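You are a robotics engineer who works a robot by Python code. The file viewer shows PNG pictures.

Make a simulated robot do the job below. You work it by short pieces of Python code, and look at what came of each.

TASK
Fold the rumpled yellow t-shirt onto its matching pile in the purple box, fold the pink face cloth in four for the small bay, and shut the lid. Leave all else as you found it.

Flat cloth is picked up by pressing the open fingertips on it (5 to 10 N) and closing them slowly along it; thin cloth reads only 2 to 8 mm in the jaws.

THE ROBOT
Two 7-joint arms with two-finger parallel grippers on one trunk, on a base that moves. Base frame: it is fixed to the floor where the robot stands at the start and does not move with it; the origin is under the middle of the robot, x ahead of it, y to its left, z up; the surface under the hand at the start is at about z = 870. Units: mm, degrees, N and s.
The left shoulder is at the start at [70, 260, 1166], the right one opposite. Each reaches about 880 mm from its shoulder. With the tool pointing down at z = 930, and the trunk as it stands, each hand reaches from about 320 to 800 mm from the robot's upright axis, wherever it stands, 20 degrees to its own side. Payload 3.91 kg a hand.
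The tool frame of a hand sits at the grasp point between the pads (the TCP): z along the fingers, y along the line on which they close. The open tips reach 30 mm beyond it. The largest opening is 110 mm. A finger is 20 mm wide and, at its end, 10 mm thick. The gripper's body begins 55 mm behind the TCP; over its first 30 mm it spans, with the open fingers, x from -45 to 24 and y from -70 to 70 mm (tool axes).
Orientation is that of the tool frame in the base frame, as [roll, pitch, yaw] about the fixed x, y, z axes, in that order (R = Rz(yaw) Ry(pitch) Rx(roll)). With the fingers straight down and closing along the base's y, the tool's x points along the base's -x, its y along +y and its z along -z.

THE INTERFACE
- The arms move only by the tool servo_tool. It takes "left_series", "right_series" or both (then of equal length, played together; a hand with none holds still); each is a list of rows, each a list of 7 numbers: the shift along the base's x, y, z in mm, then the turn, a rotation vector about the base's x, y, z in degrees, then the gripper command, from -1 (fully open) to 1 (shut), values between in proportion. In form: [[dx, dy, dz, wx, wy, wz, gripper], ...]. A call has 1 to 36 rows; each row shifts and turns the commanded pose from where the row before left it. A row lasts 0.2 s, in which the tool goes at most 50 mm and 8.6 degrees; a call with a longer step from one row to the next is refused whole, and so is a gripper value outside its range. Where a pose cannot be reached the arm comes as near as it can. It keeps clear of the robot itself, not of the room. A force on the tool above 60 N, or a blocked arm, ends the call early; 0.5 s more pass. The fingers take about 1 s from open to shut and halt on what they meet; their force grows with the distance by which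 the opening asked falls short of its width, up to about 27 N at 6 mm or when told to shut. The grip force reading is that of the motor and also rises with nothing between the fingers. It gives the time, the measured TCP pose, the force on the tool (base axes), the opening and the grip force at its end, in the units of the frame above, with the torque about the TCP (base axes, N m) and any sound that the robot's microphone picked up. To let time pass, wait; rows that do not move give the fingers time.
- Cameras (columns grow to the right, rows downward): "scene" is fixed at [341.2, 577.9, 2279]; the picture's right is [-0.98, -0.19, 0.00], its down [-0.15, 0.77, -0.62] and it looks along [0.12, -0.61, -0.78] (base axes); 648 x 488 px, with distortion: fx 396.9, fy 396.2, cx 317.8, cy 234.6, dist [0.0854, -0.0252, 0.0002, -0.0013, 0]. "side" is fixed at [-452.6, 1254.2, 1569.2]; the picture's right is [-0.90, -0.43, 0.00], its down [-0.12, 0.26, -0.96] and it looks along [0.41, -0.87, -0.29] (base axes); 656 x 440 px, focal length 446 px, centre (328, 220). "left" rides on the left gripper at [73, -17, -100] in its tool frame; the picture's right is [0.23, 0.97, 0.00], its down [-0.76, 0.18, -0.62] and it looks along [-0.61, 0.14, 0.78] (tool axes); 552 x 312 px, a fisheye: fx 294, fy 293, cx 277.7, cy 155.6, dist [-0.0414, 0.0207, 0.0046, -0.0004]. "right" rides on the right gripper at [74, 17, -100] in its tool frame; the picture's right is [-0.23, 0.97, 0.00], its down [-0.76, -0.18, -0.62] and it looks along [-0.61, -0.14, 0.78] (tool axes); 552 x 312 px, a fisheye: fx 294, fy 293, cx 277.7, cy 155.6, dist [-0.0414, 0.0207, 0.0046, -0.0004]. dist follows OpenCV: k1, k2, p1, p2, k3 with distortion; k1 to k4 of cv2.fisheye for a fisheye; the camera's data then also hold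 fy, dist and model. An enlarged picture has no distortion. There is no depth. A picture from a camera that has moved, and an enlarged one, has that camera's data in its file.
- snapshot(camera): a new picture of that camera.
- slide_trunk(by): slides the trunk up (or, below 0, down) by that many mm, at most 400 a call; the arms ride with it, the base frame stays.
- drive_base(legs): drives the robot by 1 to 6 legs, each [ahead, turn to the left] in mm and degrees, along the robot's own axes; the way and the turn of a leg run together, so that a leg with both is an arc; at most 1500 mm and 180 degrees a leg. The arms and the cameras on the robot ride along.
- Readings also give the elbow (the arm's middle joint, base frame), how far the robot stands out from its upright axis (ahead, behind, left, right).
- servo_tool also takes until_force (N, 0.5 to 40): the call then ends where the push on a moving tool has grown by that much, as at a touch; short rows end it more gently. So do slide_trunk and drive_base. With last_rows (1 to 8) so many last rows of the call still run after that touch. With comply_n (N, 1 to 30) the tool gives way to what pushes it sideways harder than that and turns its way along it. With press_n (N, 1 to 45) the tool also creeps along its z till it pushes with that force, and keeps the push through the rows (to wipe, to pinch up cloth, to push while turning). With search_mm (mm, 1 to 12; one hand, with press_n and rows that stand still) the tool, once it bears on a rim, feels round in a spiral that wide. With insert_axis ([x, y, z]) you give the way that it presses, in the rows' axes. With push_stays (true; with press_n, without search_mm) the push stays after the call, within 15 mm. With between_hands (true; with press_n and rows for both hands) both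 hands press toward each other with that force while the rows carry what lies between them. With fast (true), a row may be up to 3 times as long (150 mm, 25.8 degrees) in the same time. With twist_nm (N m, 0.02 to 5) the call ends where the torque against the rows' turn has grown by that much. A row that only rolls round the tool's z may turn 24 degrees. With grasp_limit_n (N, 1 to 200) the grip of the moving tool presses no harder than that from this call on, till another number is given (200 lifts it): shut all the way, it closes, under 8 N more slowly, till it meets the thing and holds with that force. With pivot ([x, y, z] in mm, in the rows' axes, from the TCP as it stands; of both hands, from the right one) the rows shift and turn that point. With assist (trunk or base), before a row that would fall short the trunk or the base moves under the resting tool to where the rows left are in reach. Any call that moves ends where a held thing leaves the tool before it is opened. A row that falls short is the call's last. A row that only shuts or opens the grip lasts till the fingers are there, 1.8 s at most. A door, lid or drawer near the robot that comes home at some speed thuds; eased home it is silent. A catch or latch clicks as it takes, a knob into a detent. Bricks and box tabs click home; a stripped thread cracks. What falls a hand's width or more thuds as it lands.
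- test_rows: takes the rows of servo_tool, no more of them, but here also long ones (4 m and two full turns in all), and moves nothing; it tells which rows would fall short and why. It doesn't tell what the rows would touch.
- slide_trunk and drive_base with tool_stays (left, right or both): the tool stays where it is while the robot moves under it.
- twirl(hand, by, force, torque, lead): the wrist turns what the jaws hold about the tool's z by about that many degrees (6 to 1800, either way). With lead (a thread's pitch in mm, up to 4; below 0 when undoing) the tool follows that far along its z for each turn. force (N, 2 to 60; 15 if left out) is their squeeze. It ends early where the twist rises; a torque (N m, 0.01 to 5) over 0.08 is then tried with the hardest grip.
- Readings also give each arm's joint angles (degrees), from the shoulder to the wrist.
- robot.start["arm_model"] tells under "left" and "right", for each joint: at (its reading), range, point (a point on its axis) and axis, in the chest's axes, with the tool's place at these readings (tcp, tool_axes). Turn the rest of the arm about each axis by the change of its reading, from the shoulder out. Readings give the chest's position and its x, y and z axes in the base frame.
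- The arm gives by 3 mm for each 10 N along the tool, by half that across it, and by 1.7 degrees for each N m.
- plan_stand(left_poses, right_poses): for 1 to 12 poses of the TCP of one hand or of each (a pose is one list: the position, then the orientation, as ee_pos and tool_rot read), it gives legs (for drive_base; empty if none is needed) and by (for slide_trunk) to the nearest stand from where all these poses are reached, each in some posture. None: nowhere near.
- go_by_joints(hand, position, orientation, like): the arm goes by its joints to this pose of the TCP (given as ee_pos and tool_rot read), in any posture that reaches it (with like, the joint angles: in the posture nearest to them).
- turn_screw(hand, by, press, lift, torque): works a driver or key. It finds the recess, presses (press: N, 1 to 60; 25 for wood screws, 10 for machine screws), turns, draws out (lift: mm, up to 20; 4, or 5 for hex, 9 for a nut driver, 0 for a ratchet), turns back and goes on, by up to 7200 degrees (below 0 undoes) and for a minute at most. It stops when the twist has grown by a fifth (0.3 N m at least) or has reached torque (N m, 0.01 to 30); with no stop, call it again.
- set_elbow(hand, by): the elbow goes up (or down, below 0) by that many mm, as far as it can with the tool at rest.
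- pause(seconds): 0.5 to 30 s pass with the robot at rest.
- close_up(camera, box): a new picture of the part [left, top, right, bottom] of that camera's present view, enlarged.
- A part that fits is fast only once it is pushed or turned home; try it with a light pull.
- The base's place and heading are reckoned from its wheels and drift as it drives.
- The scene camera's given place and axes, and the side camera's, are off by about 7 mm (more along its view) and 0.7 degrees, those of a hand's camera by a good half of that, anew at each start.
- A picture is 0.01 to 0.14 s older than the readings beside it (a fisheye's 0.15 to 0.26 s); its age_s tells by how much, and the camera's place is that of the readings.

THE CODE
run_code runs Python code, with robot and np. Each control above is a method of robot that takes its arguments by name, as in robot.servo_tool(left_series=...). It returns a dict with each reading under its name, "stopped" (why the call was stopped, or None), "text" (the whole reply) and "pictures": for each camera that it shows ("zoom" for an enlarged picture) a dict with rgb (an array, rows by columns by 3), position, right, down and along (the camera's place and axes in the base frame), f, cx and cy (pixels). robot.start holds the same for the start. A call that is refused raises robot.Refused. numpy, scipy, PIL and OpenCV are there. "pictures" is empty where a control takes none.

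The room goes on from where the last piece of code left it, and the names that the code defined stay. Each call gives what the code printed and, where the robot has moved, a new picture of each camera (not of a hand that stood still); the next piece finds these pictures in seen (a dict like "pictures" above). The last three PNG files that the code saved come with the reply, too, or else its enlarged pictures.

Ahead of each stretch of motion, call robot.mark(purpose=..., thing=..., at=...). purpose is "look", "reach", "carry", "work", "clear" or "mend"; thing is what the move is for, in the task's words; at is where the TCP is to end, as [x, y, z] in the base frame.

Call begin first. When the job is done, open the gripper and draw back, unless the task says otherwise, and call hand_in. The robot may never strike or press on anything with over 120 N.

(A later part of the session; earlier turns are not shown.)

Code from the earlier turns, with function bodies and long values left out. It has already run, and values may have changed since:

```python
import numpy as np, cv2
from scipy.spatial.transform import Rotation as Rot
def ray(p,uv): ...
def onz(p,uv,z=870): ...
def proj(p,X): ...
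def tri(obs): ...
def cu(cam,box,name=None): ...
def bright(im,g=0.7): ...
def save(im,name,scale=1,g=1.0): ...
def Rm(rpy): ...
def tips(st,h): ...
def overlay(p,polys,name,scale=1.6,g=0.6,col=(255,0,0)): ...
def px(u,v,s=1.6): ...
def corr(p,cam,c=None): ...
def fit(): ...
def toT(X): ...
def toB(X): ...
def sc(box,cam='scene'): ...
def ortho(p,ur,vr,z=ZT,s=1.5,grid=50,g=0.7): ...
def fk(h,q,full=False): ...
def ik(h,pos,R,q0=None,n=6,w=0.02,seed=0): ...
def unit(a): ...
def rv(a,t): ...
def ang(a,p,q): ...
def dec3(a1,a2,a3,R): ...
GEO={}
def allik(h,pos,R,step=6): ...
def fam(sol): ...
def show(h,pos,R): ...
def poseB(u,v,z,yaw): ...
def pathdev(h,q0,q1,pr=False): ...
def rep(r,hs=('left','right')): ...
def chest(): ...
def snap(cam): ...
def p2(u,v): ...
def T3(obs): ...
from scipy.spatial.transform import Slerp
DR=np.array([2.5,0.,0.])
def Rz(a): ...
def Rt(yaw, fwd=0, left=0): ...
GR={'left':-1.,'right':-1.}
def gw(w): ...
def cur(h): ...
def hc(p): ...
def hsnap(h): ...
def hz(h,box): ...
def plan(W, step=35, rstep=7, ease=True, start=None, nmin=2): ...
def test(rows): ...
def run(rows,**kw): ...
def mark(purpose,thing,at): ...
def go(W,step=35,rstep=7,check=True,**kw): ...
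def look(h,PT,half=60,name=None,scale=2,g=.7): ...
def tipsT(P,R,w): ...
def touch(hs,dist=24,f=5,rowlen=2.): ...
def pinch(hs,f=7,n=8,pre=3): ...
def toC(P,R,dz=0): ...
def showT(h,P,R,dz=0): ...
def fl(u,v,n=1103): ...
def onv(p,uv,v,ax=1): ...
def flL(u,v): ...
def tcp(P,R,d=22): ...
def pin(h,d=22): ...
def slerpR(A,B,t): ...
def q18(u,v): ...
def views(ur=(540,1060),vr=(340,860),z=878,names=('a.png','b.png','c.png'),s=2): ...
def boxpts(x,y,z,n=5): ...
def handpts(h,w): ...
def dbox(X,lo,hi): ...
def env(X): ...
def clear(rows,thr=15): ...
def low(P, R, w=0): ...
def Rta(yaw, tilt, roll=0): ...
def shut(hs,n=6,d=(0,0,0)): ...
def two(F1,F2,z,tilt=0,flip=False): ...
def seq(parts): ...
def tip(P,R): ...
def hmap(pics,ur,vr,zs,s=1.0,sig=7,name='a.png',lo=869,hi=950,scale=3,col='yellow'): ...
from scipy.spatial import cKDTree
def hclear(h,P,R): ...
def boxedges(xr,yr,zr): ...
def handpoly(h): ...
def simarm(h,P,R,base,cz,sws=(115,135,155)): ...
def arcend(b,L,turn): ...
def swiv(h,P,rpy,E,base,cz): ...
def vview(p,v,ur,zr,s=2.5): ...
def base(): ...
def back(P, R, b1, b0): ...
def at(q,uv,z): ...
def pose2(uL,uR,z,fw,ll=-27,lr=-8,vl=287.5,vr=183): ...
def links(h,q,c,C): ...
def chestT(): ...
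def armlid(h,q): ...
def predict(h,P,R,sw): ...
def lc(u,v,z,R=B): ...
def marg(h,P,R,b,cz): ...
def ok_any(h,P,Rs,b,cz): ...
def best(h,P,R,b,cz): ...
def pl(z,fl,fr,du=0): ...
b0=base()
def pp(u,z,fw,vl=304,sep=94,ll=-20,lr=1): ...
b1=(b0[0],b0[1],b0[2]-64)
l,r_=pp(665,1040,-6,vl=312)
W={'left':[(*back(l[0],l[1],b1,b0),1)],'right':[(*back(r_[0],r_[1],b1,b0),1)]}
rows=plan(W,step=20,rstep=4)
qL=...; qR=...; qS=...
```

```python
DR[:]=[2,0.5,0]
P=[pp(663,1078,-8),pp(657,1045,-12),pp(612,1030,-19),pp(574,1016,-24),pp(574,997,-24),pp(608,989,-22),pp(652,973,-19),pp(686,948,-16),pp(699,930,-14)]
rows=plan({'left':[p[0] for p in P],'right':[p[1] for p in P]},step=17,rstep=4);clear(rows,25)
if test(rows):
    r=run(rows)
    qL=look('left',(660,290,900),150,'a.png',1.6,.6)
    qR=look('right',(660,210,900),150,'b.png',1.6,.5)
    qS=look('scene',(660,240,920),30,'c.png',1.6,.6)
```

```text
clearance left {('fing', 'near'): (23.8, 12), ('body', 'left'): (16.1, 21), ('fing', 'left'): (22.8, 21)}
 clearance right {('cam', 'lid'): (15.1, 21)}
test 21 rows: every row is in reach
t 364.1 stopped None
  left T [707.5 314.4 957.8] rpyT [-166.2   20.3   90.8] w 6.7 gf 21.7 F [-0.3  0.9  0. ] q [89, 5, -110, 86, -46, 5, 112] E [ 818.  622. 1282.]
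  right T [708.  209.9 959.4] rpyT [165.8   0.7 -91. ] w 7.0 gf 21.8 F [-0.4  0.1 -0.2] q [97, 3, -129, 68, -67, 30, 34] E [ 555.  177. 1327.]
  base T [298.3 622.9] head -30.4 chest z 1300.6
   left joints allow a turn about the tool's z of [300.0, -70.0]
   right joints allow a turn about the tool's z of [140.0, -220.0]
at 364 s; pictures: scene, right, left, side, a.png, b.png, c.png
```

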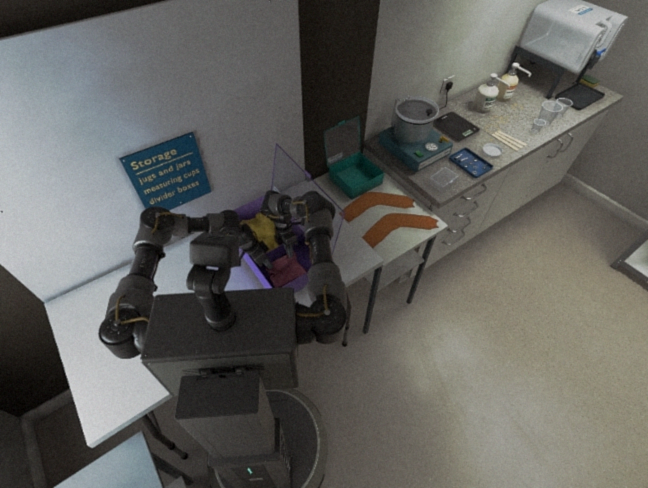

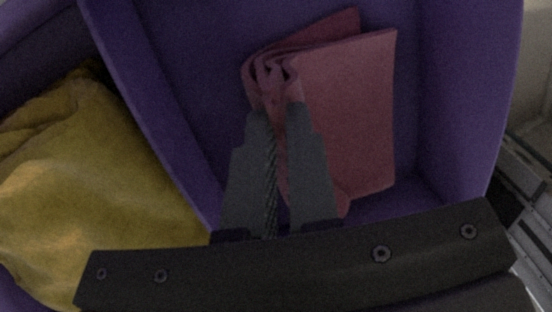

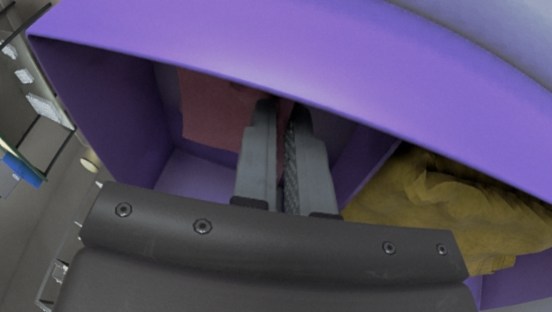

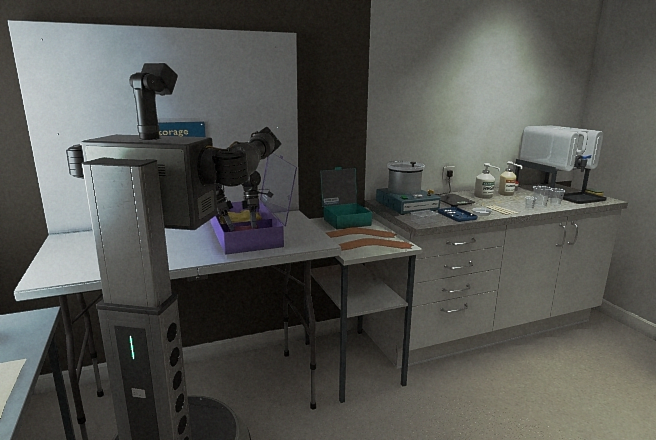

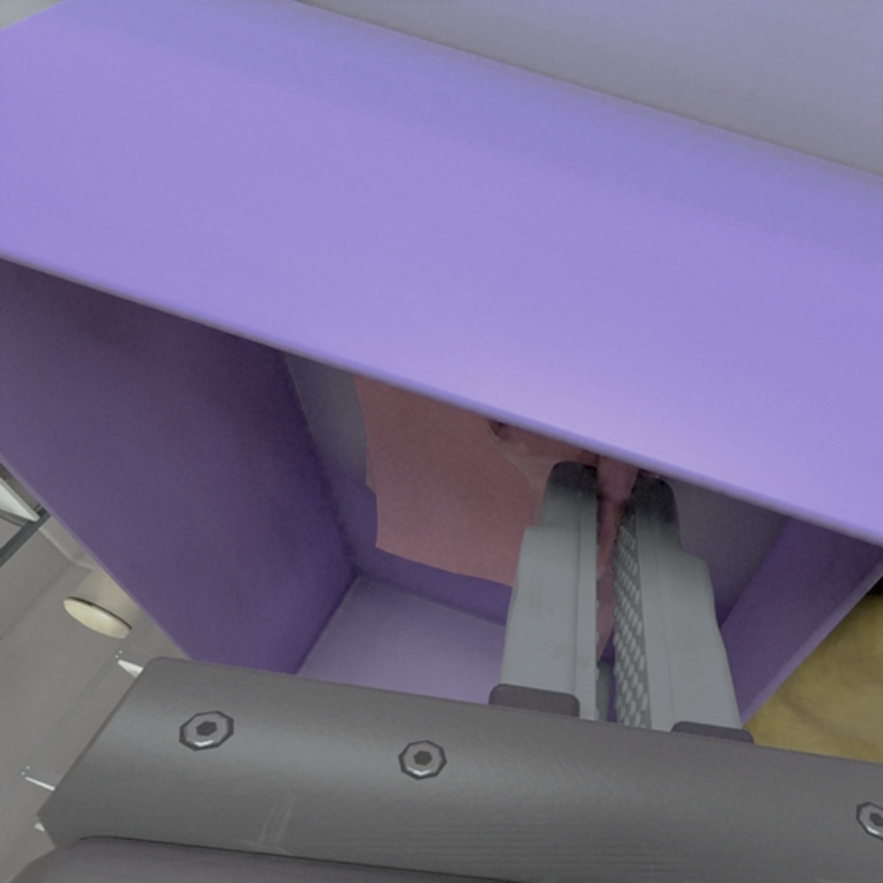

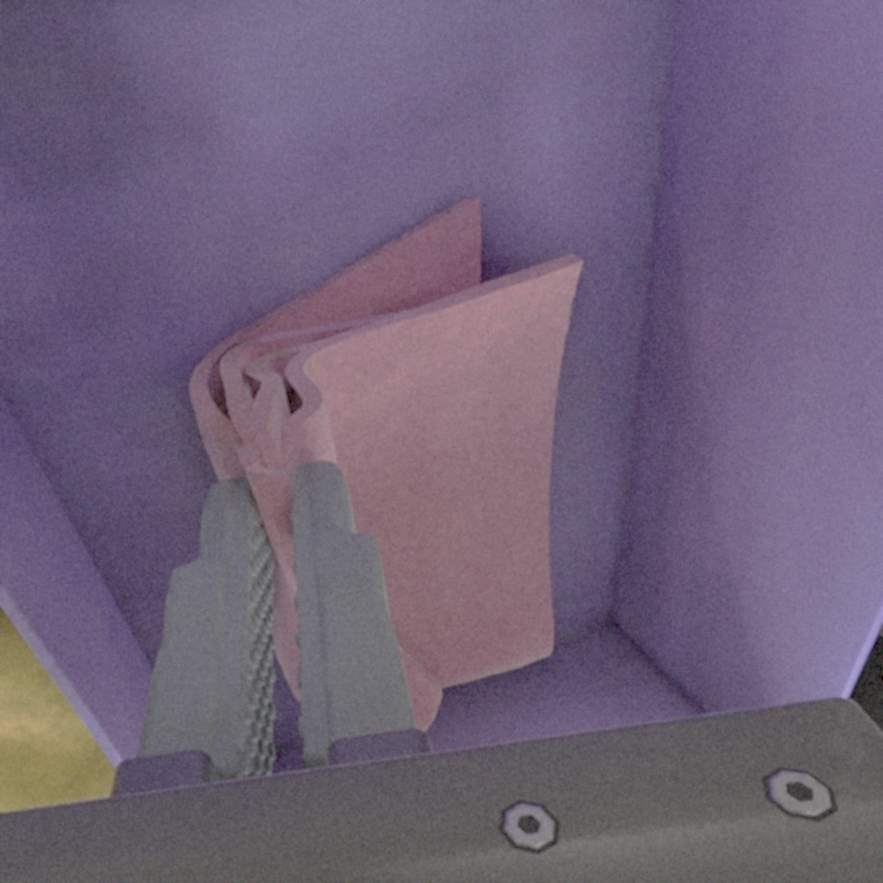

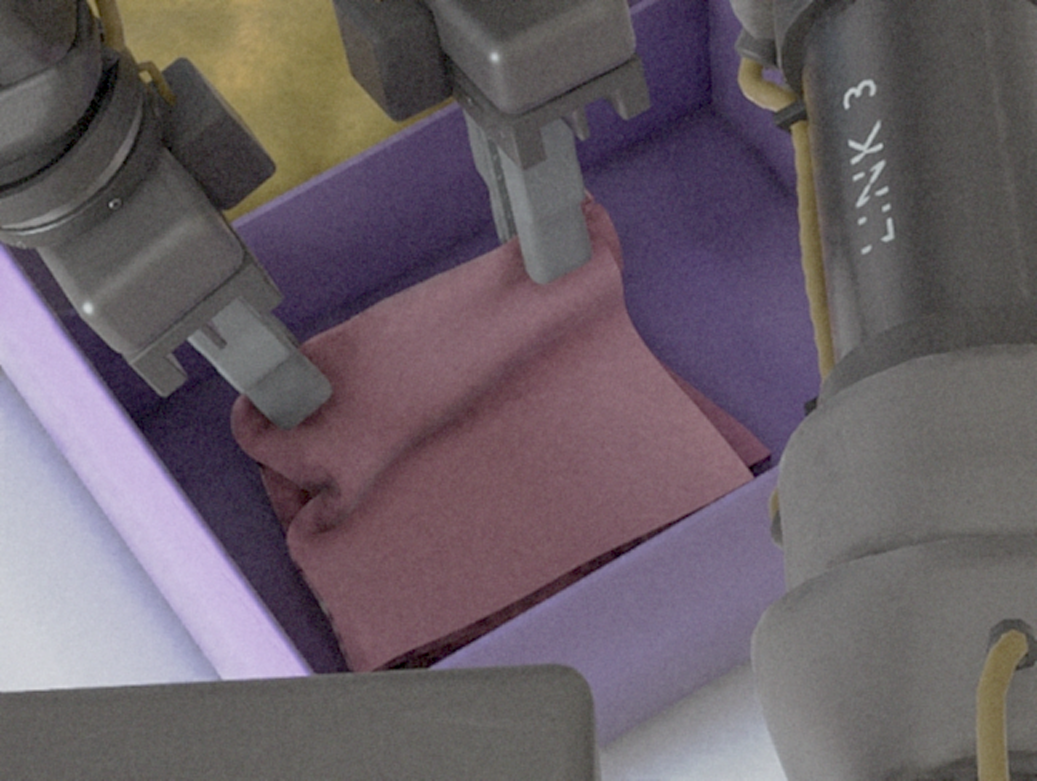

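```python
print('top end R',T3([(qR,px(580,260)),(qS,px(752,479))]),'bottom end R',T3([(qR,px(480,199)),(qS,px(770,455))]),at(qR,px(480,199),874))
print('top end L',T3([(qR,px(553,652)),(qS,px(357,668))]),at(qR,px(553,652),890))
print('top end R by L',T3([(qR,px(580,260)),(qL,px(377,548))]))
save(vview(qR,188,(580,760),(860,960),s=5),'a.png')
save(ortho(qS,(560,770),(140,370),z=885,s=4,g=.55),'b.png')
for h in('left','right'):
    p,R=cur(h);print(h,p+R[:,2]*30)
```

```text
top end R (array([604.7, 191.1, 900.8]), [0.8, 0.8]) bottom end R (array([620.4, 174.7, 880.7]), [0.6, 0.6]) [616.6 175.8 874. ]
top end L (array([612.1, 329.7, 904.3]), [2.6, 2.6]) [601.3 345.3 890. ]
top end R by L (array([607.5, 189.4, 902.2]), [1.9, 1.9])
left [698.5 303.7 930.5]
right [698.6 209.9 930.3]
at 364 s; pictures: a.png, b.png
```

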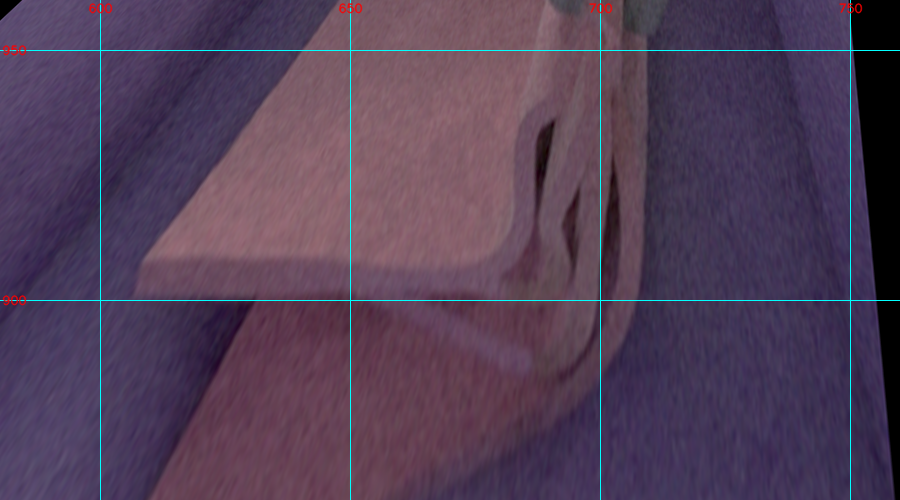

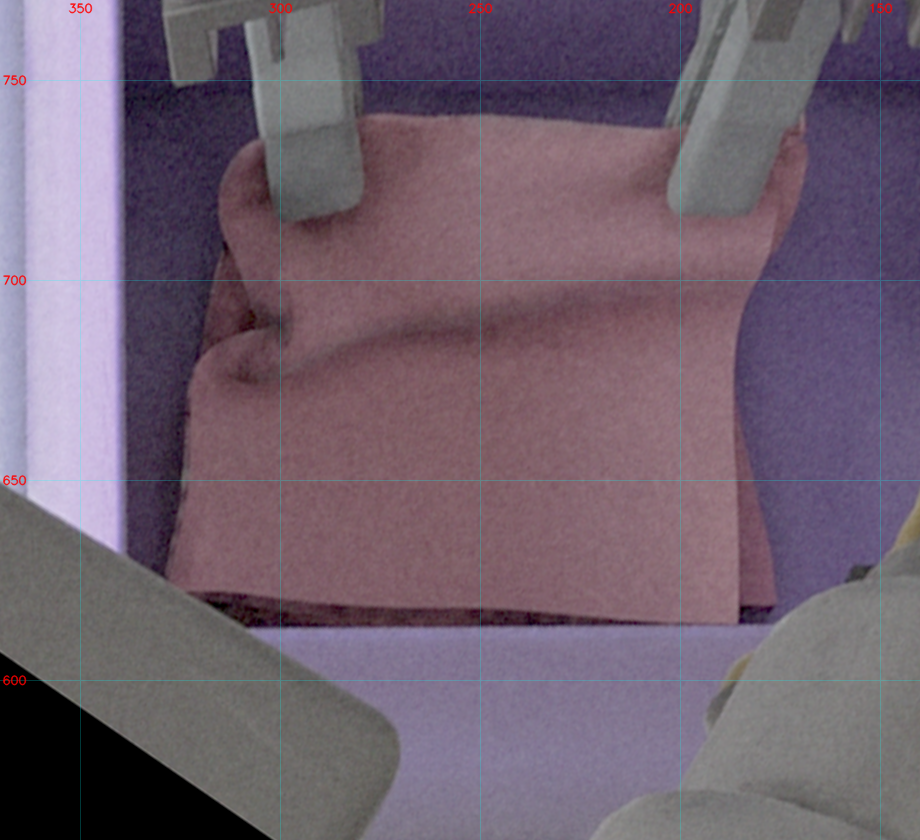

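```python
l,r_=pp(714,922,-12)
r1=plan({'left':[l],'right':[r_]},step=6,ease=False)
r1={h:np.r_[v,[[0,0,0,0,0,0,gw(g)] for g in(14,17,17)]] for h,v in r1.items()}
G0=dict(GR);GR.update(left=gw(17),right=gw(17))
a,b=pp(715,962,-12,vl=309,sep=98);a2,b2=pp(715,1010,-7,vl=322,sep=112,ll=-17)
A=Rt(90,-2,-12);B=Rt(-90,-2,0)
W={'left':[(a[0],a[1],gw(17)),(a2[0],a2[1],gw(40)),(tip((690,350,1050),A),A,gw(70))],'right':[(b[0],b[1],gw(17)),(b2[0],b2[1],gw(40)),(tip((690,215,1055),B),B,gw(70))]}
r2=plan(W,step=22,rstep=5,start={'left':l[:2],'right':r_[:2]});clear(r2,25);GR.update(G0)
rows={h:np.r_[r1[h],r2[h]] for h in r1}
mark('clear','pink face cloth',W['left'][-1][0])
if test(rows):
    r=run(rows)
    qL=look('left',(660,260,890),130,'a.png',1.6,.6)
    qR=look('right',(660,250,890),130,'b.png',1.6,.5)
    qS=look('scene',(660,240,900),30,'c.png',1.6,.6)
```

```text
clearance left {('fing', 'left'): (19.9, 0), ('fing', 'div'): (2.9, 0), ('body', 'left'): (11.2, 0)}
 clearance right {('fing', 'div'): (6.3, 1), ('cam', 'lid'): (13.4, 0)}
test 15 rows: every row is in reach
t 367.7 stopped None
  left T [ 693.4  357.3 1079.6] rpyT [-177.9   11.9   90. ] w 70.1 gf 0.0 F [ 0.   0.4 -0.1] q [107, 3, -106, 102, -62, 7, 131] E [ 801.  619. 1402.]
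  right T [ 692.3  215.  1084.8] rpyT [178.2   0.2 -90.2] w 69.6 gf 0.1 F [ 0.2 -0.2 -0.6] q [112, 15, -118, 93, -68, 21, 46] E [ 490.  121. 1424.]
  base T [298.3 622.9] head -30.4 chest z 1301.4
   left joints allow a turn about the tool's z of [320.0, -40.0]
   right joints allow a turn about the tool's z of [130.0, -230.0]
at 368 s; pictures: scene, right, left, side, a.png, b.png, c.png
```

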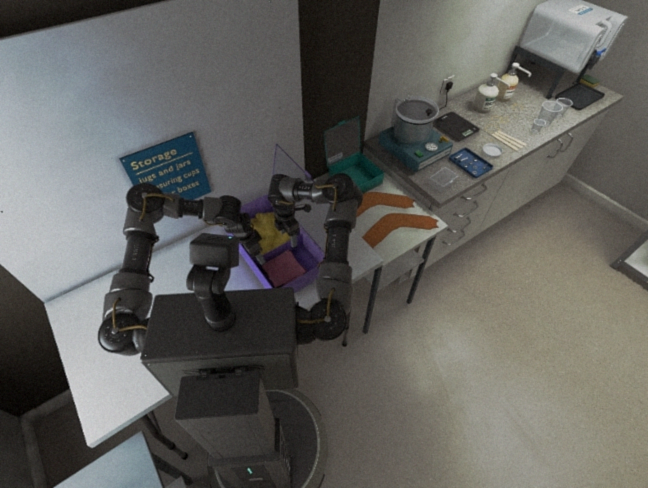

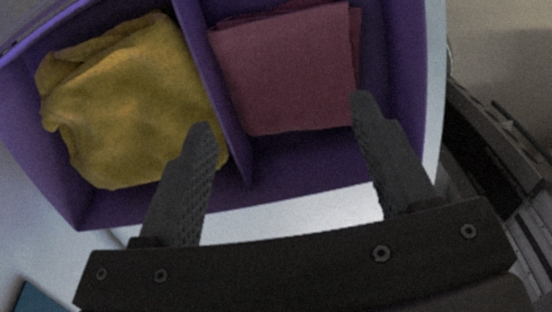

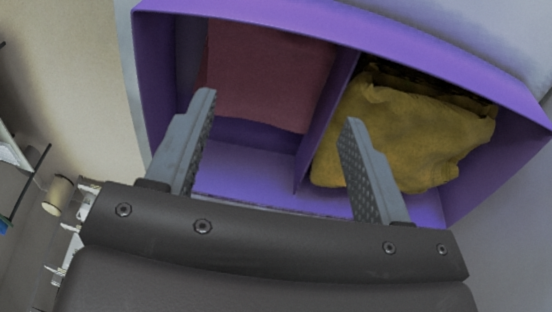

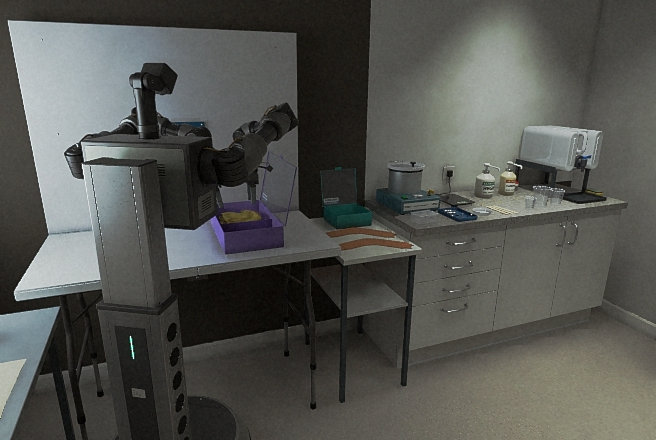

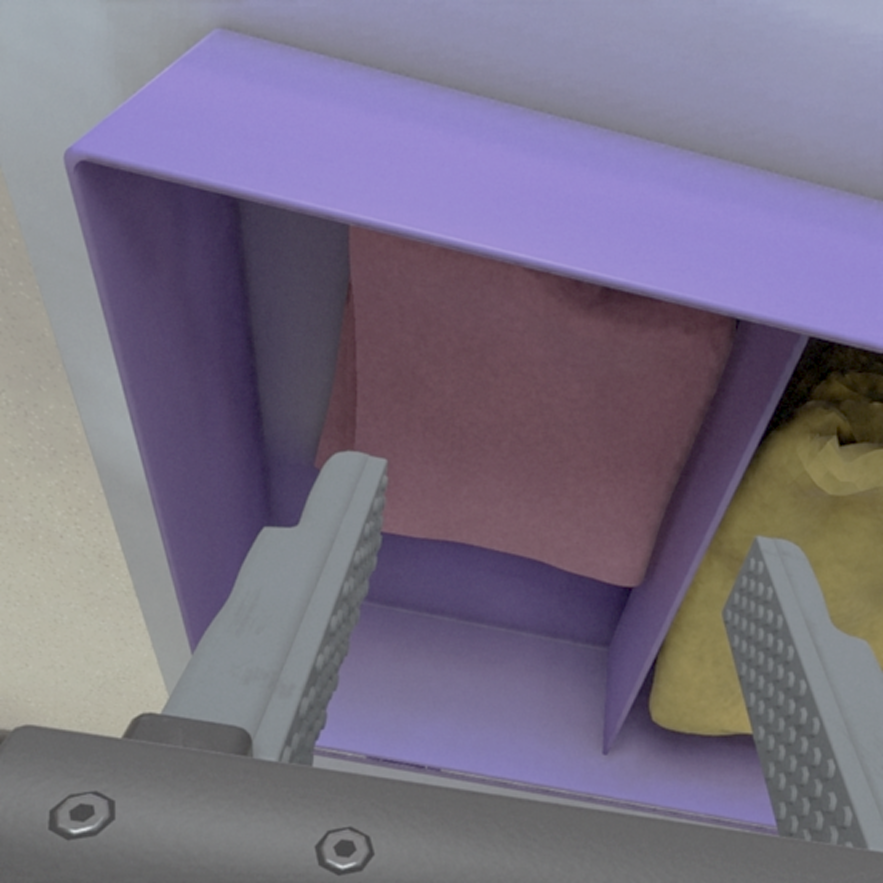

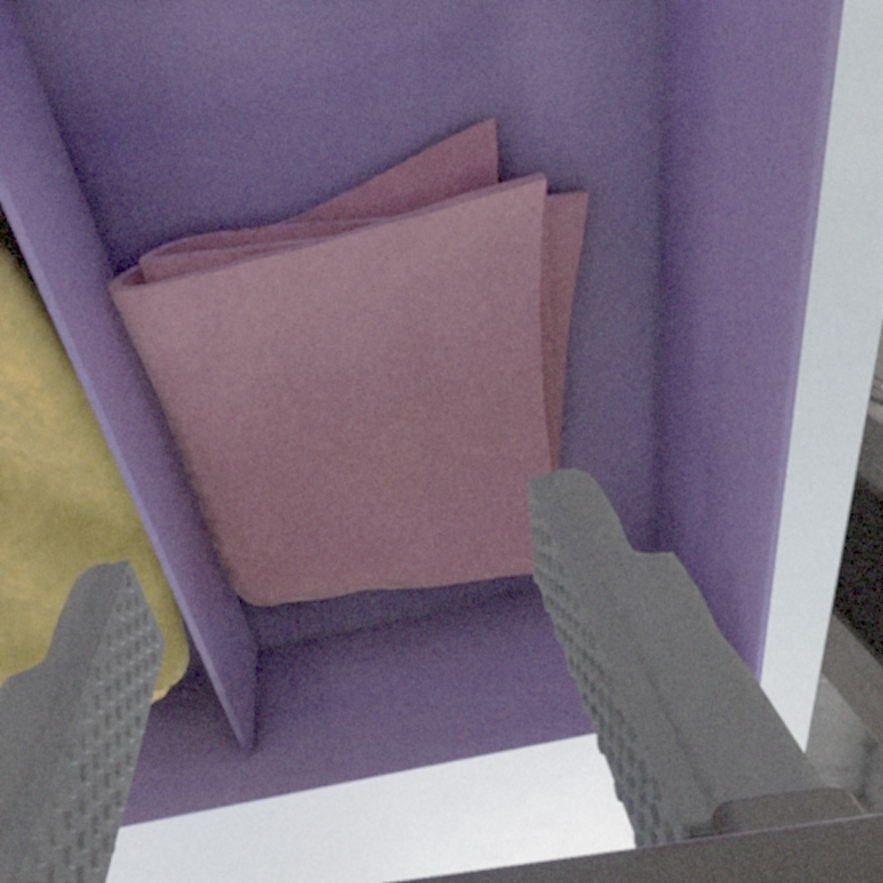

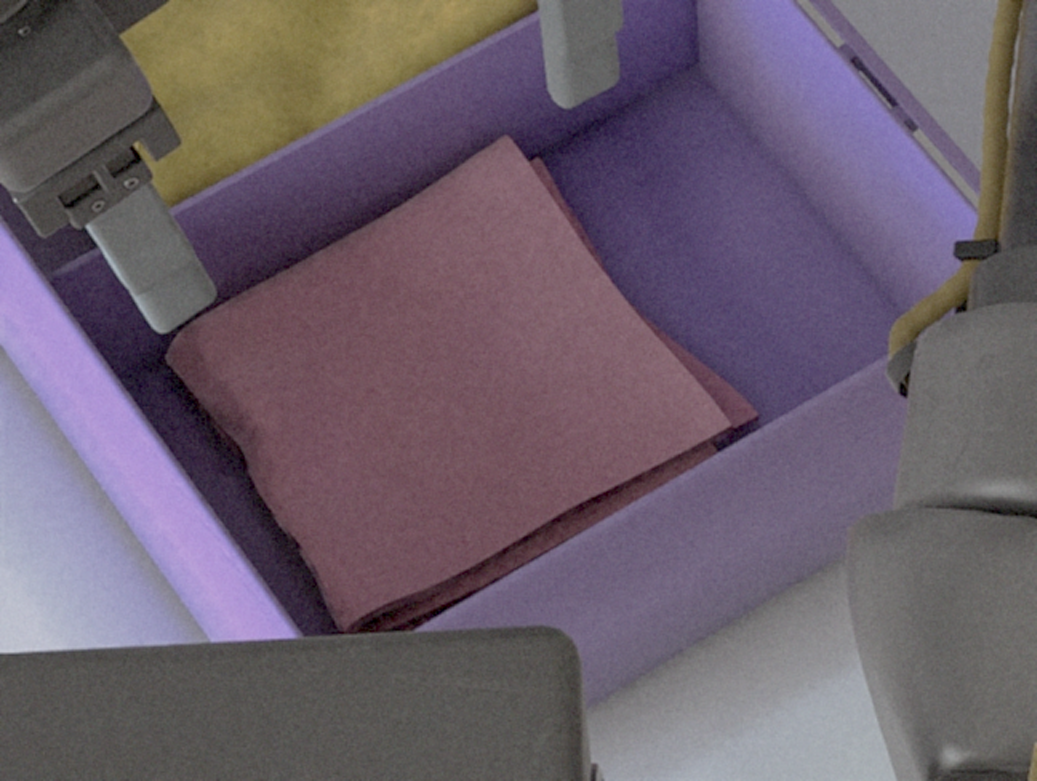

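```python
print('spine R',T3([(qR,px(111,287)),(qS,px(505,137)),(qL,px(641,586))]))
print('top corner',T3([(qR,px(544,178)),(qS,px(732,426))]),'bottom corner',T3([(qR,px(494,119)),(qS,px(757,416))]),'inner',at(qR,px(587,193),884))
print('spine L',T3([(qR,px(258,604)),(qS,px(168,352))]))
tS=look('scene',(796,43,1225),16,'a.png',1.5,.6)
tD=look('side',(796,43,1225),14,'b.png',1.5,.6)
q=look('side',(796,150,1080),60,'c.png',1.6,.6)
```

```text
spine R (array([749.8, 189.1, 899. ]), [1.0, 0.7, 0.8])
top corner (array([610.1, 190.7, 901.2]), [0.4, 0.4]) bottom corner (array([620.1, 174.7, 880.7]), [0.8, 0.8]) inner [592.3 201.1 884. ]
spine L (array([739.7, 323.4, 896.2]), [0.1, 0.1])
at 368 s; pictures: a.png, b.png, c.png
```

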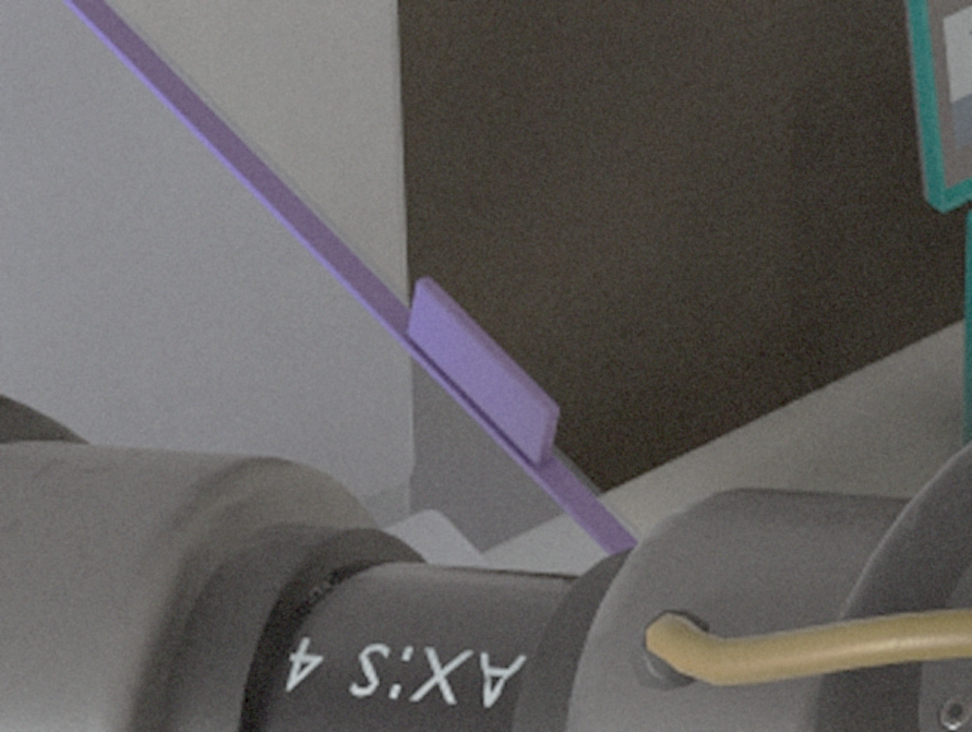

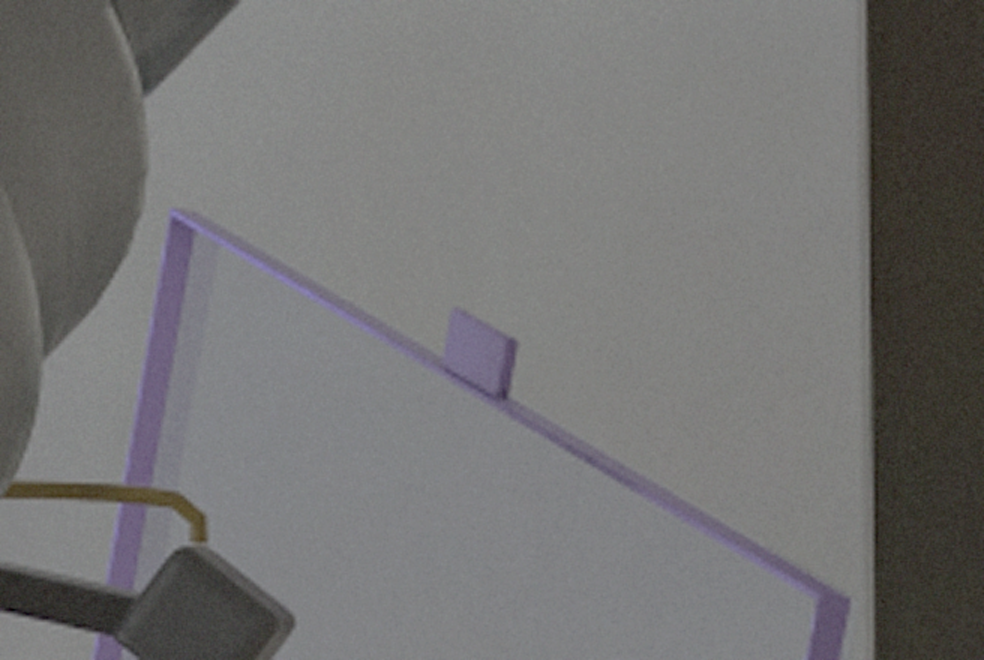

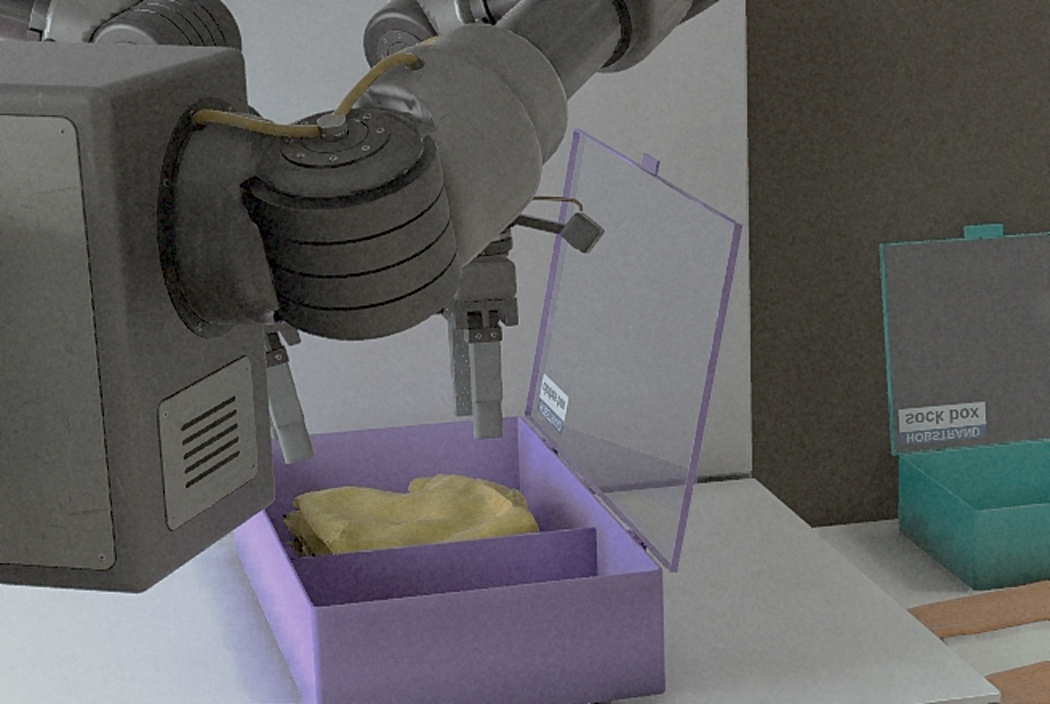

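```python
p15=lambda u,v:px(u,v,1.5)
for n,a,b in(('top far',(418,282),(455,309)),('top near',(548,412),(509,341)),('base near',(538,463),(501,399)),('base far',(408,333),(445,366)),('top near back',(560,406),(517,340))):
    print(n,T3([(tS,p15(*a)),(tD,p15(*b))]))
hD=look('side',(567,105,969),12,'a.png',1.5,.6)
hS=look('scene',(1026,105,969),12,'b.png',1.5,.6)
hD2=look('side',(1026,105,969),12,'c.png',1.5,.6)
def onu(q,uv,u):
    d=toT(ray(q,uv))[0];o=toT(np.array(q['position'],float));return (o+d*(u-o[0])/d[0]).round(1)
print('near top in',onu(tD,p15(818,594),565),'out',onu(tD,p15(849,599),565),'far top',onu(tD,p15(172,211),1027))
```

```text
top far (array([ 817.4,   45.7, 1230.1]), [0.4, 0.4])
top near (array([ 778.6,   45.3, 1229.8]), [0.3, 0.3])
base near (array([ 779.5,   46.9, 1218.5]), [0.4, 0.4])
base far (array([ 818.2,   47.7, 1218.8]), [0.3, 0.3])
top near back (array([ 778.4,   43.4, 1230.1]), [0.0, 0.0])
near top in [ 565.    47.9 1219. ] out [ 565.    42.2 1217.7] far top [1027.    51.6 1219.3]
at 368 s; pictures: a.png, b.png, c.png
```

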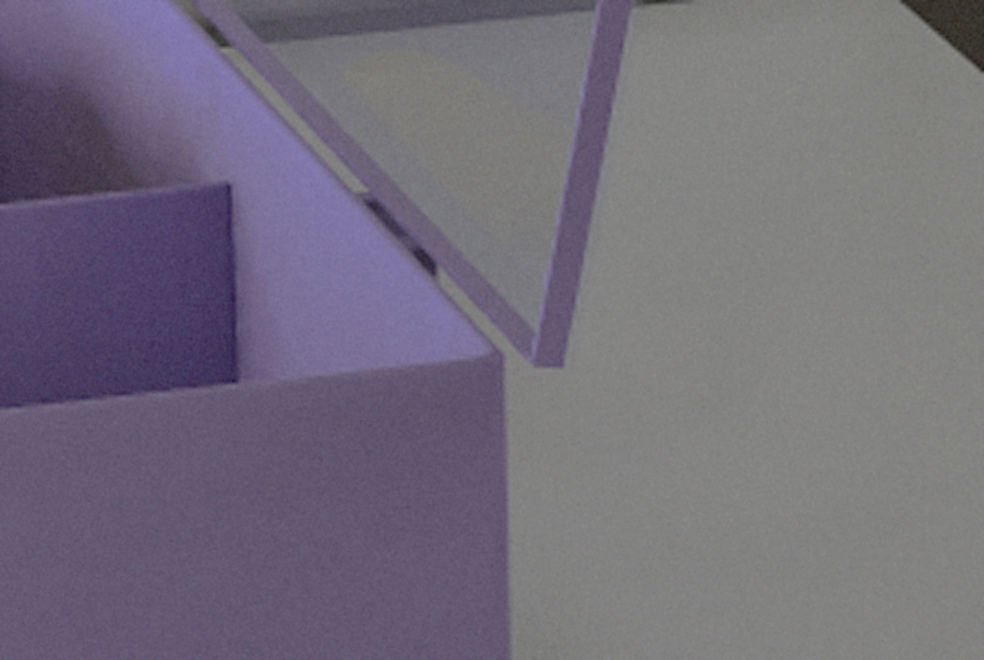

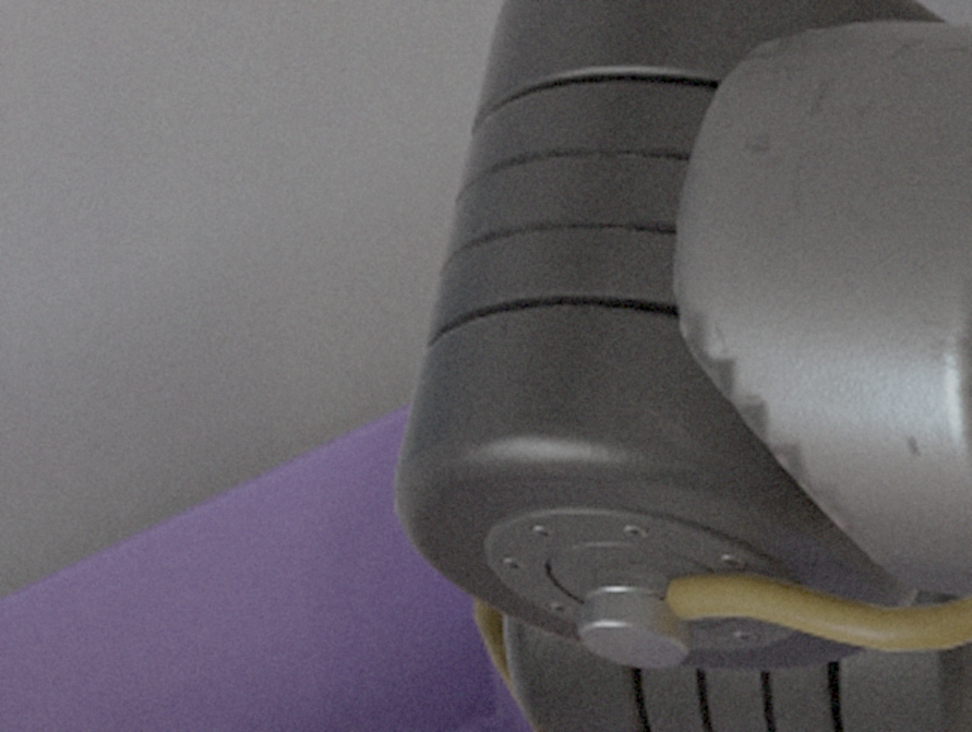

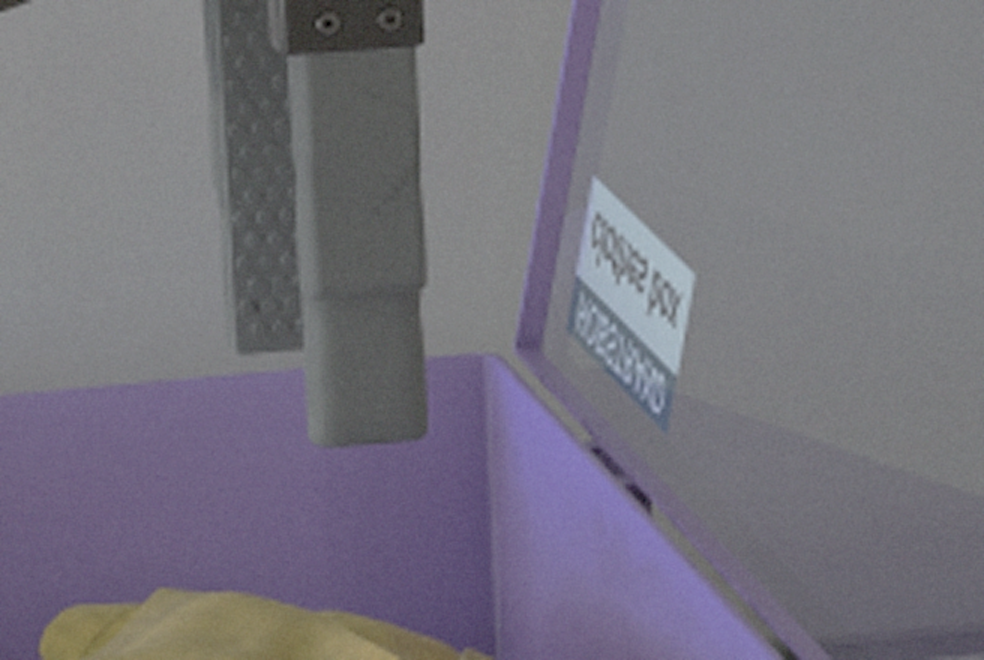

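```python
print('lid near bottom',onu(hD,p15(531,366),565),onu(hD,p15(563,367),565),'rim corner',onu(hD,p15(502,353),566),'far bottom',onu(hD2,p15(517,347),1027),onu(hD2,p15(497,355),1025))
HG=np.array([798,104.5,969.])
def e_(a): a=np.radians(a);return np.array([0,np.cos(a),np.sin(a)])
def n_(a): a=np.radians(a);return np.array([0,-np.sin(a),np.cos(a)])
def Rl(b,g):
    g=np.radians(g);z=-np.cos(g)*e_(b)+np.sin(g)*np.array([1.,0,0]);x=np.cos(g)*np.array([1.,0,0])+np.sin(g)*e_(b)
    return np.c_[x,np.cross(z,x),z]
b0=base()
for g in(30,40,50):
    print('gamma',g)
    for a,b in((103,90),(75,72),(45,55),(20,42),(0,35),(0,45),(0,25)):
        print('  ',a,b,best('right',HG+e_(a)*255,Rl(b,g),b0,1301))
```

```text
lid near bottom [565.  101.7 965.3] [565.   95.8 964.5] rim corner [566.  106.7 968. ] far bottom [1027.   104.4  968.2] [1025.   109.3  967.3]
gamma 30
   103 90 d571 mg28 sw137(101-161) [119, 22, -119, 63, -54, 25, -69]
   75 72 d491 mg25 sw144(114-174) [128, 10, -122, 92, -57, 2, -43]
   45 55 d464 mg10 sw157(139-175) [125, -13, -124, 100, -69, -10, -20]
   20 42 d493 none
   0 35 d536 none
   0 45 d520 none
   0 25 d554 none
gamma 40
   103 90 d541 mg32 sw122(104-158) [116, 31, -108, 75, -52, 11, -68]
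   75 72 d460 mg29 sw137(101-167) [125, 16, -118, 101, -55, -12, -42]
   45 55 d432 mg13 sw155(137-173) [124, -10, -124, 109, -68, -24, -15]
   20 42 d464 none
   0 35 d510 none
   0 45 d495 none
   0 25 d526 mg3 sw101(101-107) [68, -15, -103, 81, 13, -112, -158]
gamma 50
   103 90 d516 mg39 sw114(102-156) [112, 37, -103, 84, -45, 0, -68]
   75 72 d434 mg32 sw130(106-166) [121, 22, -113, 109, -52, -25, -45]
   45 55 d406 mg15 sw154(136-178) [122, -8, -125, 116, -69, -39, -11]
   20 42 d440 none
   0 35 d489 mg11 sw101(101-113) [70, -8, -102, 93, 15, -104, -153]
   0 45 d476 none
   0 25 d503 mg8 sw105(105-123) [69, -11, -107, 88, 3, -107, -144]
at 368 s; pictures: none, as the robot has not moved
```

```python
def mg2(h,P,R,b,cz):
    C=Rm([0,0,b[2]]);c=np.array([b[0],b[1],cz]);p=C.T@(tip(P,R)-c);Rr=C.T@R
    sol=allik(h,p,Rr,step=6)
    sol=sol[(sol[:,1]<90)&(sol[:,8]>100)&(np.abs(sol[:,6])<110)] if len(sol) else sol
    if not len(sol): return '  -    '
    s=sol[sol[:,7].argmax()];return f'{s[7]:2.0f}@{s[8]:3.0f} '
for hd in(-30,-15,0,12):
  for cz in(1301,1200):
    for g in(35,50):
        b=(b0[0],b0[1],hd)
        print(hd,cz,g,[mg2('right',HG+e_(a)*255,Rl(bb,g),b,cz) for a,bb in((103,90),(60,68),(25,52),(0,45),(0,35))])
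```

```text
-30 1301 35 ['31@129 ', '23@144 ', ' 3@153 ', '  -    ', '  -    ']
-30 1301 50 ['39@114 ', '26@143 ', ' 4@157 ', '  -    ', '  -    ']
-30 1200 35 ['26@139 ', '24@154 ', ' 6@153 ', '  -    ', '  -    ']
-30 1200 50 ['36@121 ', '27@146 ', ' 9@156 ', '  -    ', '  -    ']
-15 1301 35 ['25@116 ', '17@142 ', ' 8@164 ', ' 0@164 ', '  -    ']
-15 1301 50 ['32@104 ', '12@136 ', ' 2@175 ', '  -    ', '  -    ']
-15 1200 35 ['19@121 ', '19@143 ', '12@168 ', ' 1@169 ', '  -    ']
-15 1200 50 ['29@108 ', '17@136 ', '10@174 ', '  -    ', '  -    ']
0 1301 35 ['  -    ', ' 6@135 ', ' 2@171 ', '  -    ', '  -    ']
0 1301 50 ['  -    ', '  -    ', '  -    ', '  -    ', '  -    ']
0 1200 35 ['  -    ', '10@132 ', ' 6@168 ', ' 0@176 ', '  -    ']
0 1200 50 ['  -    ', ' 2@133 ', '  -    ', '  -    ', '  -    ']
12 1301 35 [' 4@177 ', '  -    ', '  -    ', '  -    ', '  -    ']
12 1301 50 [' 4@180 ', '  -    ', '  -    ', '  -    ', '  -    ']
12 1200 35 ['  -    ', '  -    ', '  -    ', '  -    ', '  -    ']
12 1200 50 ['  -    ', '  -    ', '  -    ', '  -    ', '  -    ']
at 368 s; pictures: none, as the robot has not moved
```

```python
def mg3(h,P,R,b,cz):
    C=Rm([0,0,b[2]]);c=np.array([b[0],b[1],cz]);p=C.T@(tip(P,R)-c);Rr=C.T@R
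    sol=allik(h,p,Rr,step=6);d=np.linalg.norm(p+Rr@GEO[h]['wt']-GEO[h]['P'][1])
    sol=sol[(sol[:,1]<90)&(sol[:,8]>95)] if len(sol) else sol
    if not len(sol): return f'{d:.0f} -    '
    s=sol[sol[:,7].argmax()];return f'{d:.0f} {s[7]:2.0f}@{s[8]:3.0f} q7 {s[6]:.0f}'
for L,T in((0,-35),(80,-25),(120,-20),(120,-10)):
  b=arcend(b0,L,T);print(np.round(b))
  for cz in(1301,):
    for g in(0,15,30):
        print('  ',cz,g,[mg3('left',HG+e_(a)*255,Rl(bb,g),b,cz) for a,bb in((103,72),(60,55),(25,40),(0,32))])
```

```text
[296. 622. -65.]
   1301 0 ['614 17@162 q7 15', '395 25@119 q7 47', '299  2@100 q7 28', '342 12@ 96 q7 -14']
   1301 15 ['595 16@157 q7 26', '366 18@134 q7 64', '261 -    ', '311  4@ 99 q7 -17']
   1301 30 ['584 13@162 q7 36', '352 13@148 q7 84', '246 -    ', '301  2@162 q7 41']
[354. 568. -55.]
   1301 0 ['589 22@152 q7 29', '362 17@135 q7 61', '258 -    ', '308  4@ 96 q7 -12']
   1301 15 ['574 17@158 q7 38', '338 11@137 q7 77', '226 -    ', '283 -    ']
   1301 30 ['567 11@159 q7 43', '330  9@151 q7 96', '219 -    ', '281 -    ']
[387. 545. -50.]
   1301 0 ['581 18@147 q7 32', '349 14@137 q7 67', '240 -    ', '294  0@161 q7 -32']
   1301 15 ['568 13@154 q7 40', '328  9@139 q7 83', '212 -    ', '272 -    ']
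   1301 30 ['563  7@154 q7 44', '324  8@153 q7 101', '211 -    ', '274 -    ']
[394. 553. -40.]
   1301 0 ['631 -    ', '399 26@137 q7 60', '284 -    ', '324  8@150 q7 -10']
   1301 15 ['618 -    ', '379 21@139 q7 73', '258 -    ', '302  3@148 q7 87']
   1301 30 ['612 -    ', '375 16@153 q7 90', '257 -    ', '305  3@100 q7 11']
at 368 s; pictures: none, as the robot has not moved
```

```python
for L,T in((0,-33),(0,-40),(50,-28)):
  b=arcend(b0,L,T);print(np.round(b))
  for cz in(1301,1390):
    for g in(-8,0,12):
        print('  ',cz,g,[mg3('left',HG+e_(a)*255,Rl(bb,g),b,cz) for a,bb in((103,72),(60,62),(40,56),(20,50),(0,42))])
```

```text
[296. 622. -63.]
   1301 -8 ['635 -    ', '442 28@118 q7 38', '370 19@104 q7 36', '339 11@ 95 q7 24', '362 17@100 q7 -1']
   1301 0 ['623 14@178 q7 13', '424 26@125 q7 46', '348 13@106 q7 44', '314  5@ 97 q7 33', '338 11@ 96 q7 3']
   1301 12 ['607 15@161 q7 21', '401 22@132 q7 57', '321  7@138 q7 66', '285 -    ', '311  5@ 98 q7 13']
   1390 -8 ['624 19@173 q7 11', '435 30@122 q7 37', '378 21@ 98 q7 26', '370 19@ 95 q7 8', '415 30@ 98 q7 -18']
   1390 0 ['611 22@156 q7 18', '416 30@123 q7 43', '356 15@ 99 q7 35', '347 13@ 97 q7 16', '394 25@ 99 q7 -17']
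   1390 12 ['596 20@152 q7 27', '394 24@130 q7 57', '330  9@143 q7 63', '321  7@ 98 q7 32', '372 19@101 q7 -19']
[296. 622. -70.]
   1301 -8 ['604 16@149 q7 14', '415 24@116 q7 41', '345 13@ 98 q7 37', '318  6@ 98 q7 25', '345 13@100 q7 -2']
   1301 0 ['592 17@147 q7 21', '396 23@117 q7 47', '322  7@100 q7 46', '292  0@100 q7 34', '321  7@ 96 q7 1']
   1301 12 ['575 15@152 q7 31', '372 18@125 q7 59', '292  0@139 q7 69', '260 -    ', '293  0@ 99 q7 11']
   1390 -8 ['593 23@141 q7 19', '407 28@116 q7 38', '353 15@100 q7 28', '351 14@100 q7 9', '400 26@ 99 q7 -20']
   1390 0 ['579 22@140 q7 25', '387 23@117 q7 45', '330  9@ 96 q7 36', '327  8@ 96 q7 15', '379 21@ 96 q7 -21']
   1390 12 ['563 19@146 q7 35', '363 17@125 q7 59', '302  2@110 q7 58', '300  2@ 98 q7 32', '357 16@ 98 q7 -24']
[332. 588. -58.]
   1301 -8 ['612 19@164 q7 20', '416 30@120 q7 46', '341 12@100 q7 43', '309  4@ 97 q7 31', '335 10@ 95 q7 1']
   1301 0 ['601 19@160 q7 26', '398 26@127 q7 53', '319  7@138 q7 58', '285 -    ', '312  5@ 97 q7 7']
   1301 12 ['587 19@158 q7 32', '378 21@135 q7 64', '294  0@140 q7 76', '257 -    ', '288 -    ']
   1390 -8 ['601 24@147 q7 21', '408 28@117 q7 42', '349 14@100 q7 33', '343 12@ 97 q7 13', '392 24@ 99 q7 -17']
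   1390 0 ['589 23@145 q7 27', '390 24@118 q7 49', '328  9@143 q7 52', '321  7@ 98 q7 22', '372 19@100 q7 -17']
   1390 12 ['575 23@150 q7 36', '369 19@138 q7 66', '304  3@144 q7 74', '297  1@153 q7 63', '352 15@100 q7 -21']
at 368 s; pictures: none, as the robot has not moved
```

```python
b1=(b0[0],b0[1],b0[2]-36)
A=Rl(72,0);Pp,Rp=back(tip((745,205,1195),A),A,b1,b0)
B=Rt(-100,5,0)
W={'left':[(Pp,Rp,gw(34))],'right':[(tip((640,225,1075),B),Rt(-93,0,0),gw(70)),(tip((545,200,1080),B),B,gw(80))]}
rows=plan(W,step=32,rstep=7);clear(rows,50)
mark('reach','lid',HG+e_(102.8)*275)
if test(rows):
    r=run(rows)
    rep(robot.slide_trunk(by=88),())
    r=rep(robot.drive_base(legs=[[0,-36]]))
    if not r['stopped']:
        go({'left':[(tip(HG+e_(102.8)*262+e_(72)*55,A),A,None)]},step=28)
        qL=look('left',(798,45,1225),110,'a.png',1.6,.6)
        qD=look('side',(798,60,1270),26,'b.png',1.6,.6)
        qS=look('scene',(798,60,1270),30,'c.png',1.6,.6)
```

```text
Traceback (most recent call last):
  File "code132", line 6, in <module>
    rows=plan(W,step=32,rstep=7);clear(rows,50)
  File "code20", line 25, in plan
    cost=np.max([np.maximum(np.linalg.norm(np.diff(P,axis=0),axis=1)/step,np.degrees((R[1:]*R[:-1].inv()).magnitude())/rstep) for P,R,G in D.values()],axis=0)
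ValueError: setting an array element with a sequence. The requested array has an inhomogeneous shape after 1 dimensions. The detected shape was (2,) + inhomogeneous part.
at 368 s; pictures: none, as the robot has not moved
```

```python
p,R=cur('left');Rmid=Slerp([0,1],Rot.from_matrix([R,Rp]))(0.4).as_matrix()
W={'left':[(p+(Pp-p)*.4+[0,0,10],Rmid,gw(55)),(Pp,Rp,gw(34))],'right':[(tip((640,225,1075),B),Rt(-93,0,0),gw(70)),(tip((545,200,1080),B),B,gw(80))]}
rows=plan(W,step=32,rstep=7);clear(rows,50)
mark('reach','lid',HG+e_(102.8)*275)
if test(rows):
    r=run(rows)
    rep(robot.slide_trunk(by=88),())
    r=rep(robot.drive_base(legs=[[0,-36]]))
    if not r['stopped']:
        p,R=cur('left');T_=tip(HG+e_(102.8)*262+e_(72)*55,A)
        go({'left':[(T_,A,None)]},step=28)
        qL=look('left',(798,45,1225),110,'a.png',1.6,.6)
        qD=look('side',(798,60,1270),26,'b.png',1.6,.6)
        qS=look('scene',(798,60,1270),30,'c.png',1.6,.6)
```

```text
clearance left {}
 clearance right {}
test 12 rows: every row is in reach
t 371.0 stopped None
  left T [ 901.2  556.8 1223. ] rpyT [162.1   0.1  36. ] w 35.0 gf 0.1 F [-0.5  0.5  0.1] q [129, 37, -116, 108, -66, 16, 48] E [ 816.  859. 1492.]
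  right T [ 545.   201.1 1109.6] rpyT [-174.9    0.8  -99.6] w 80.9 gf 0.2 F [ 0.3  0.3 -0.4] q [118, 38, -114, 132, -68, 8, 71] E [ 363.   39. 1442.]
  base T [298.3 622.9] head -30.4 chest z 1302.4
   left joints allow a turn about the tool's z of [220.0, -120.0]
   right joints allow a turn about the tool's z of [100.0, -240.0]
t 372.7 stopped None
  base T [298.3 622.9] head -30.4 chest z 1389.2
t 375.0 stopped None
  left T [ 745.8  212.3 1310.4] rpyT [162.1   0.1  -0.2] w 35.0 gf 0.1 F [-0.1  0.2 -0.1] q [129, 37, -116, 108, -66, 16, 48] E [ 853.  507. 1580.]
  right T [ 248.6  136.2 1197.3] rpyT [-175.     0.8 -135.9] w 80.9 gf 0.1 F [-0.1 -0.2 -0.5] q [118, 38, -114, 132, -69, 8, 71] E [   5.  112. 1528.]
  base T [301.6 624.3] head -66.6 chest z 1389.3
test 7 rows: every row is in reach
t 376.8 stopped None
  left T [ 799.3   72.6 1305.4] rpyT [162.1   0.1  -0.2] w 35.0 gf 0.1 F [0.1 0.4 0.3] q [120, 19, -124, 64, -62, 29, 26] E [ 784.  401. 1555.]
  base T [301.6 624.3] head -66.6 chest z 1388.7
   left joints allow a turn about the tool's z of [210.0, -160.0]
at 377 s; pictures: scene, right, left, side, a.png, b.png, c.png
```

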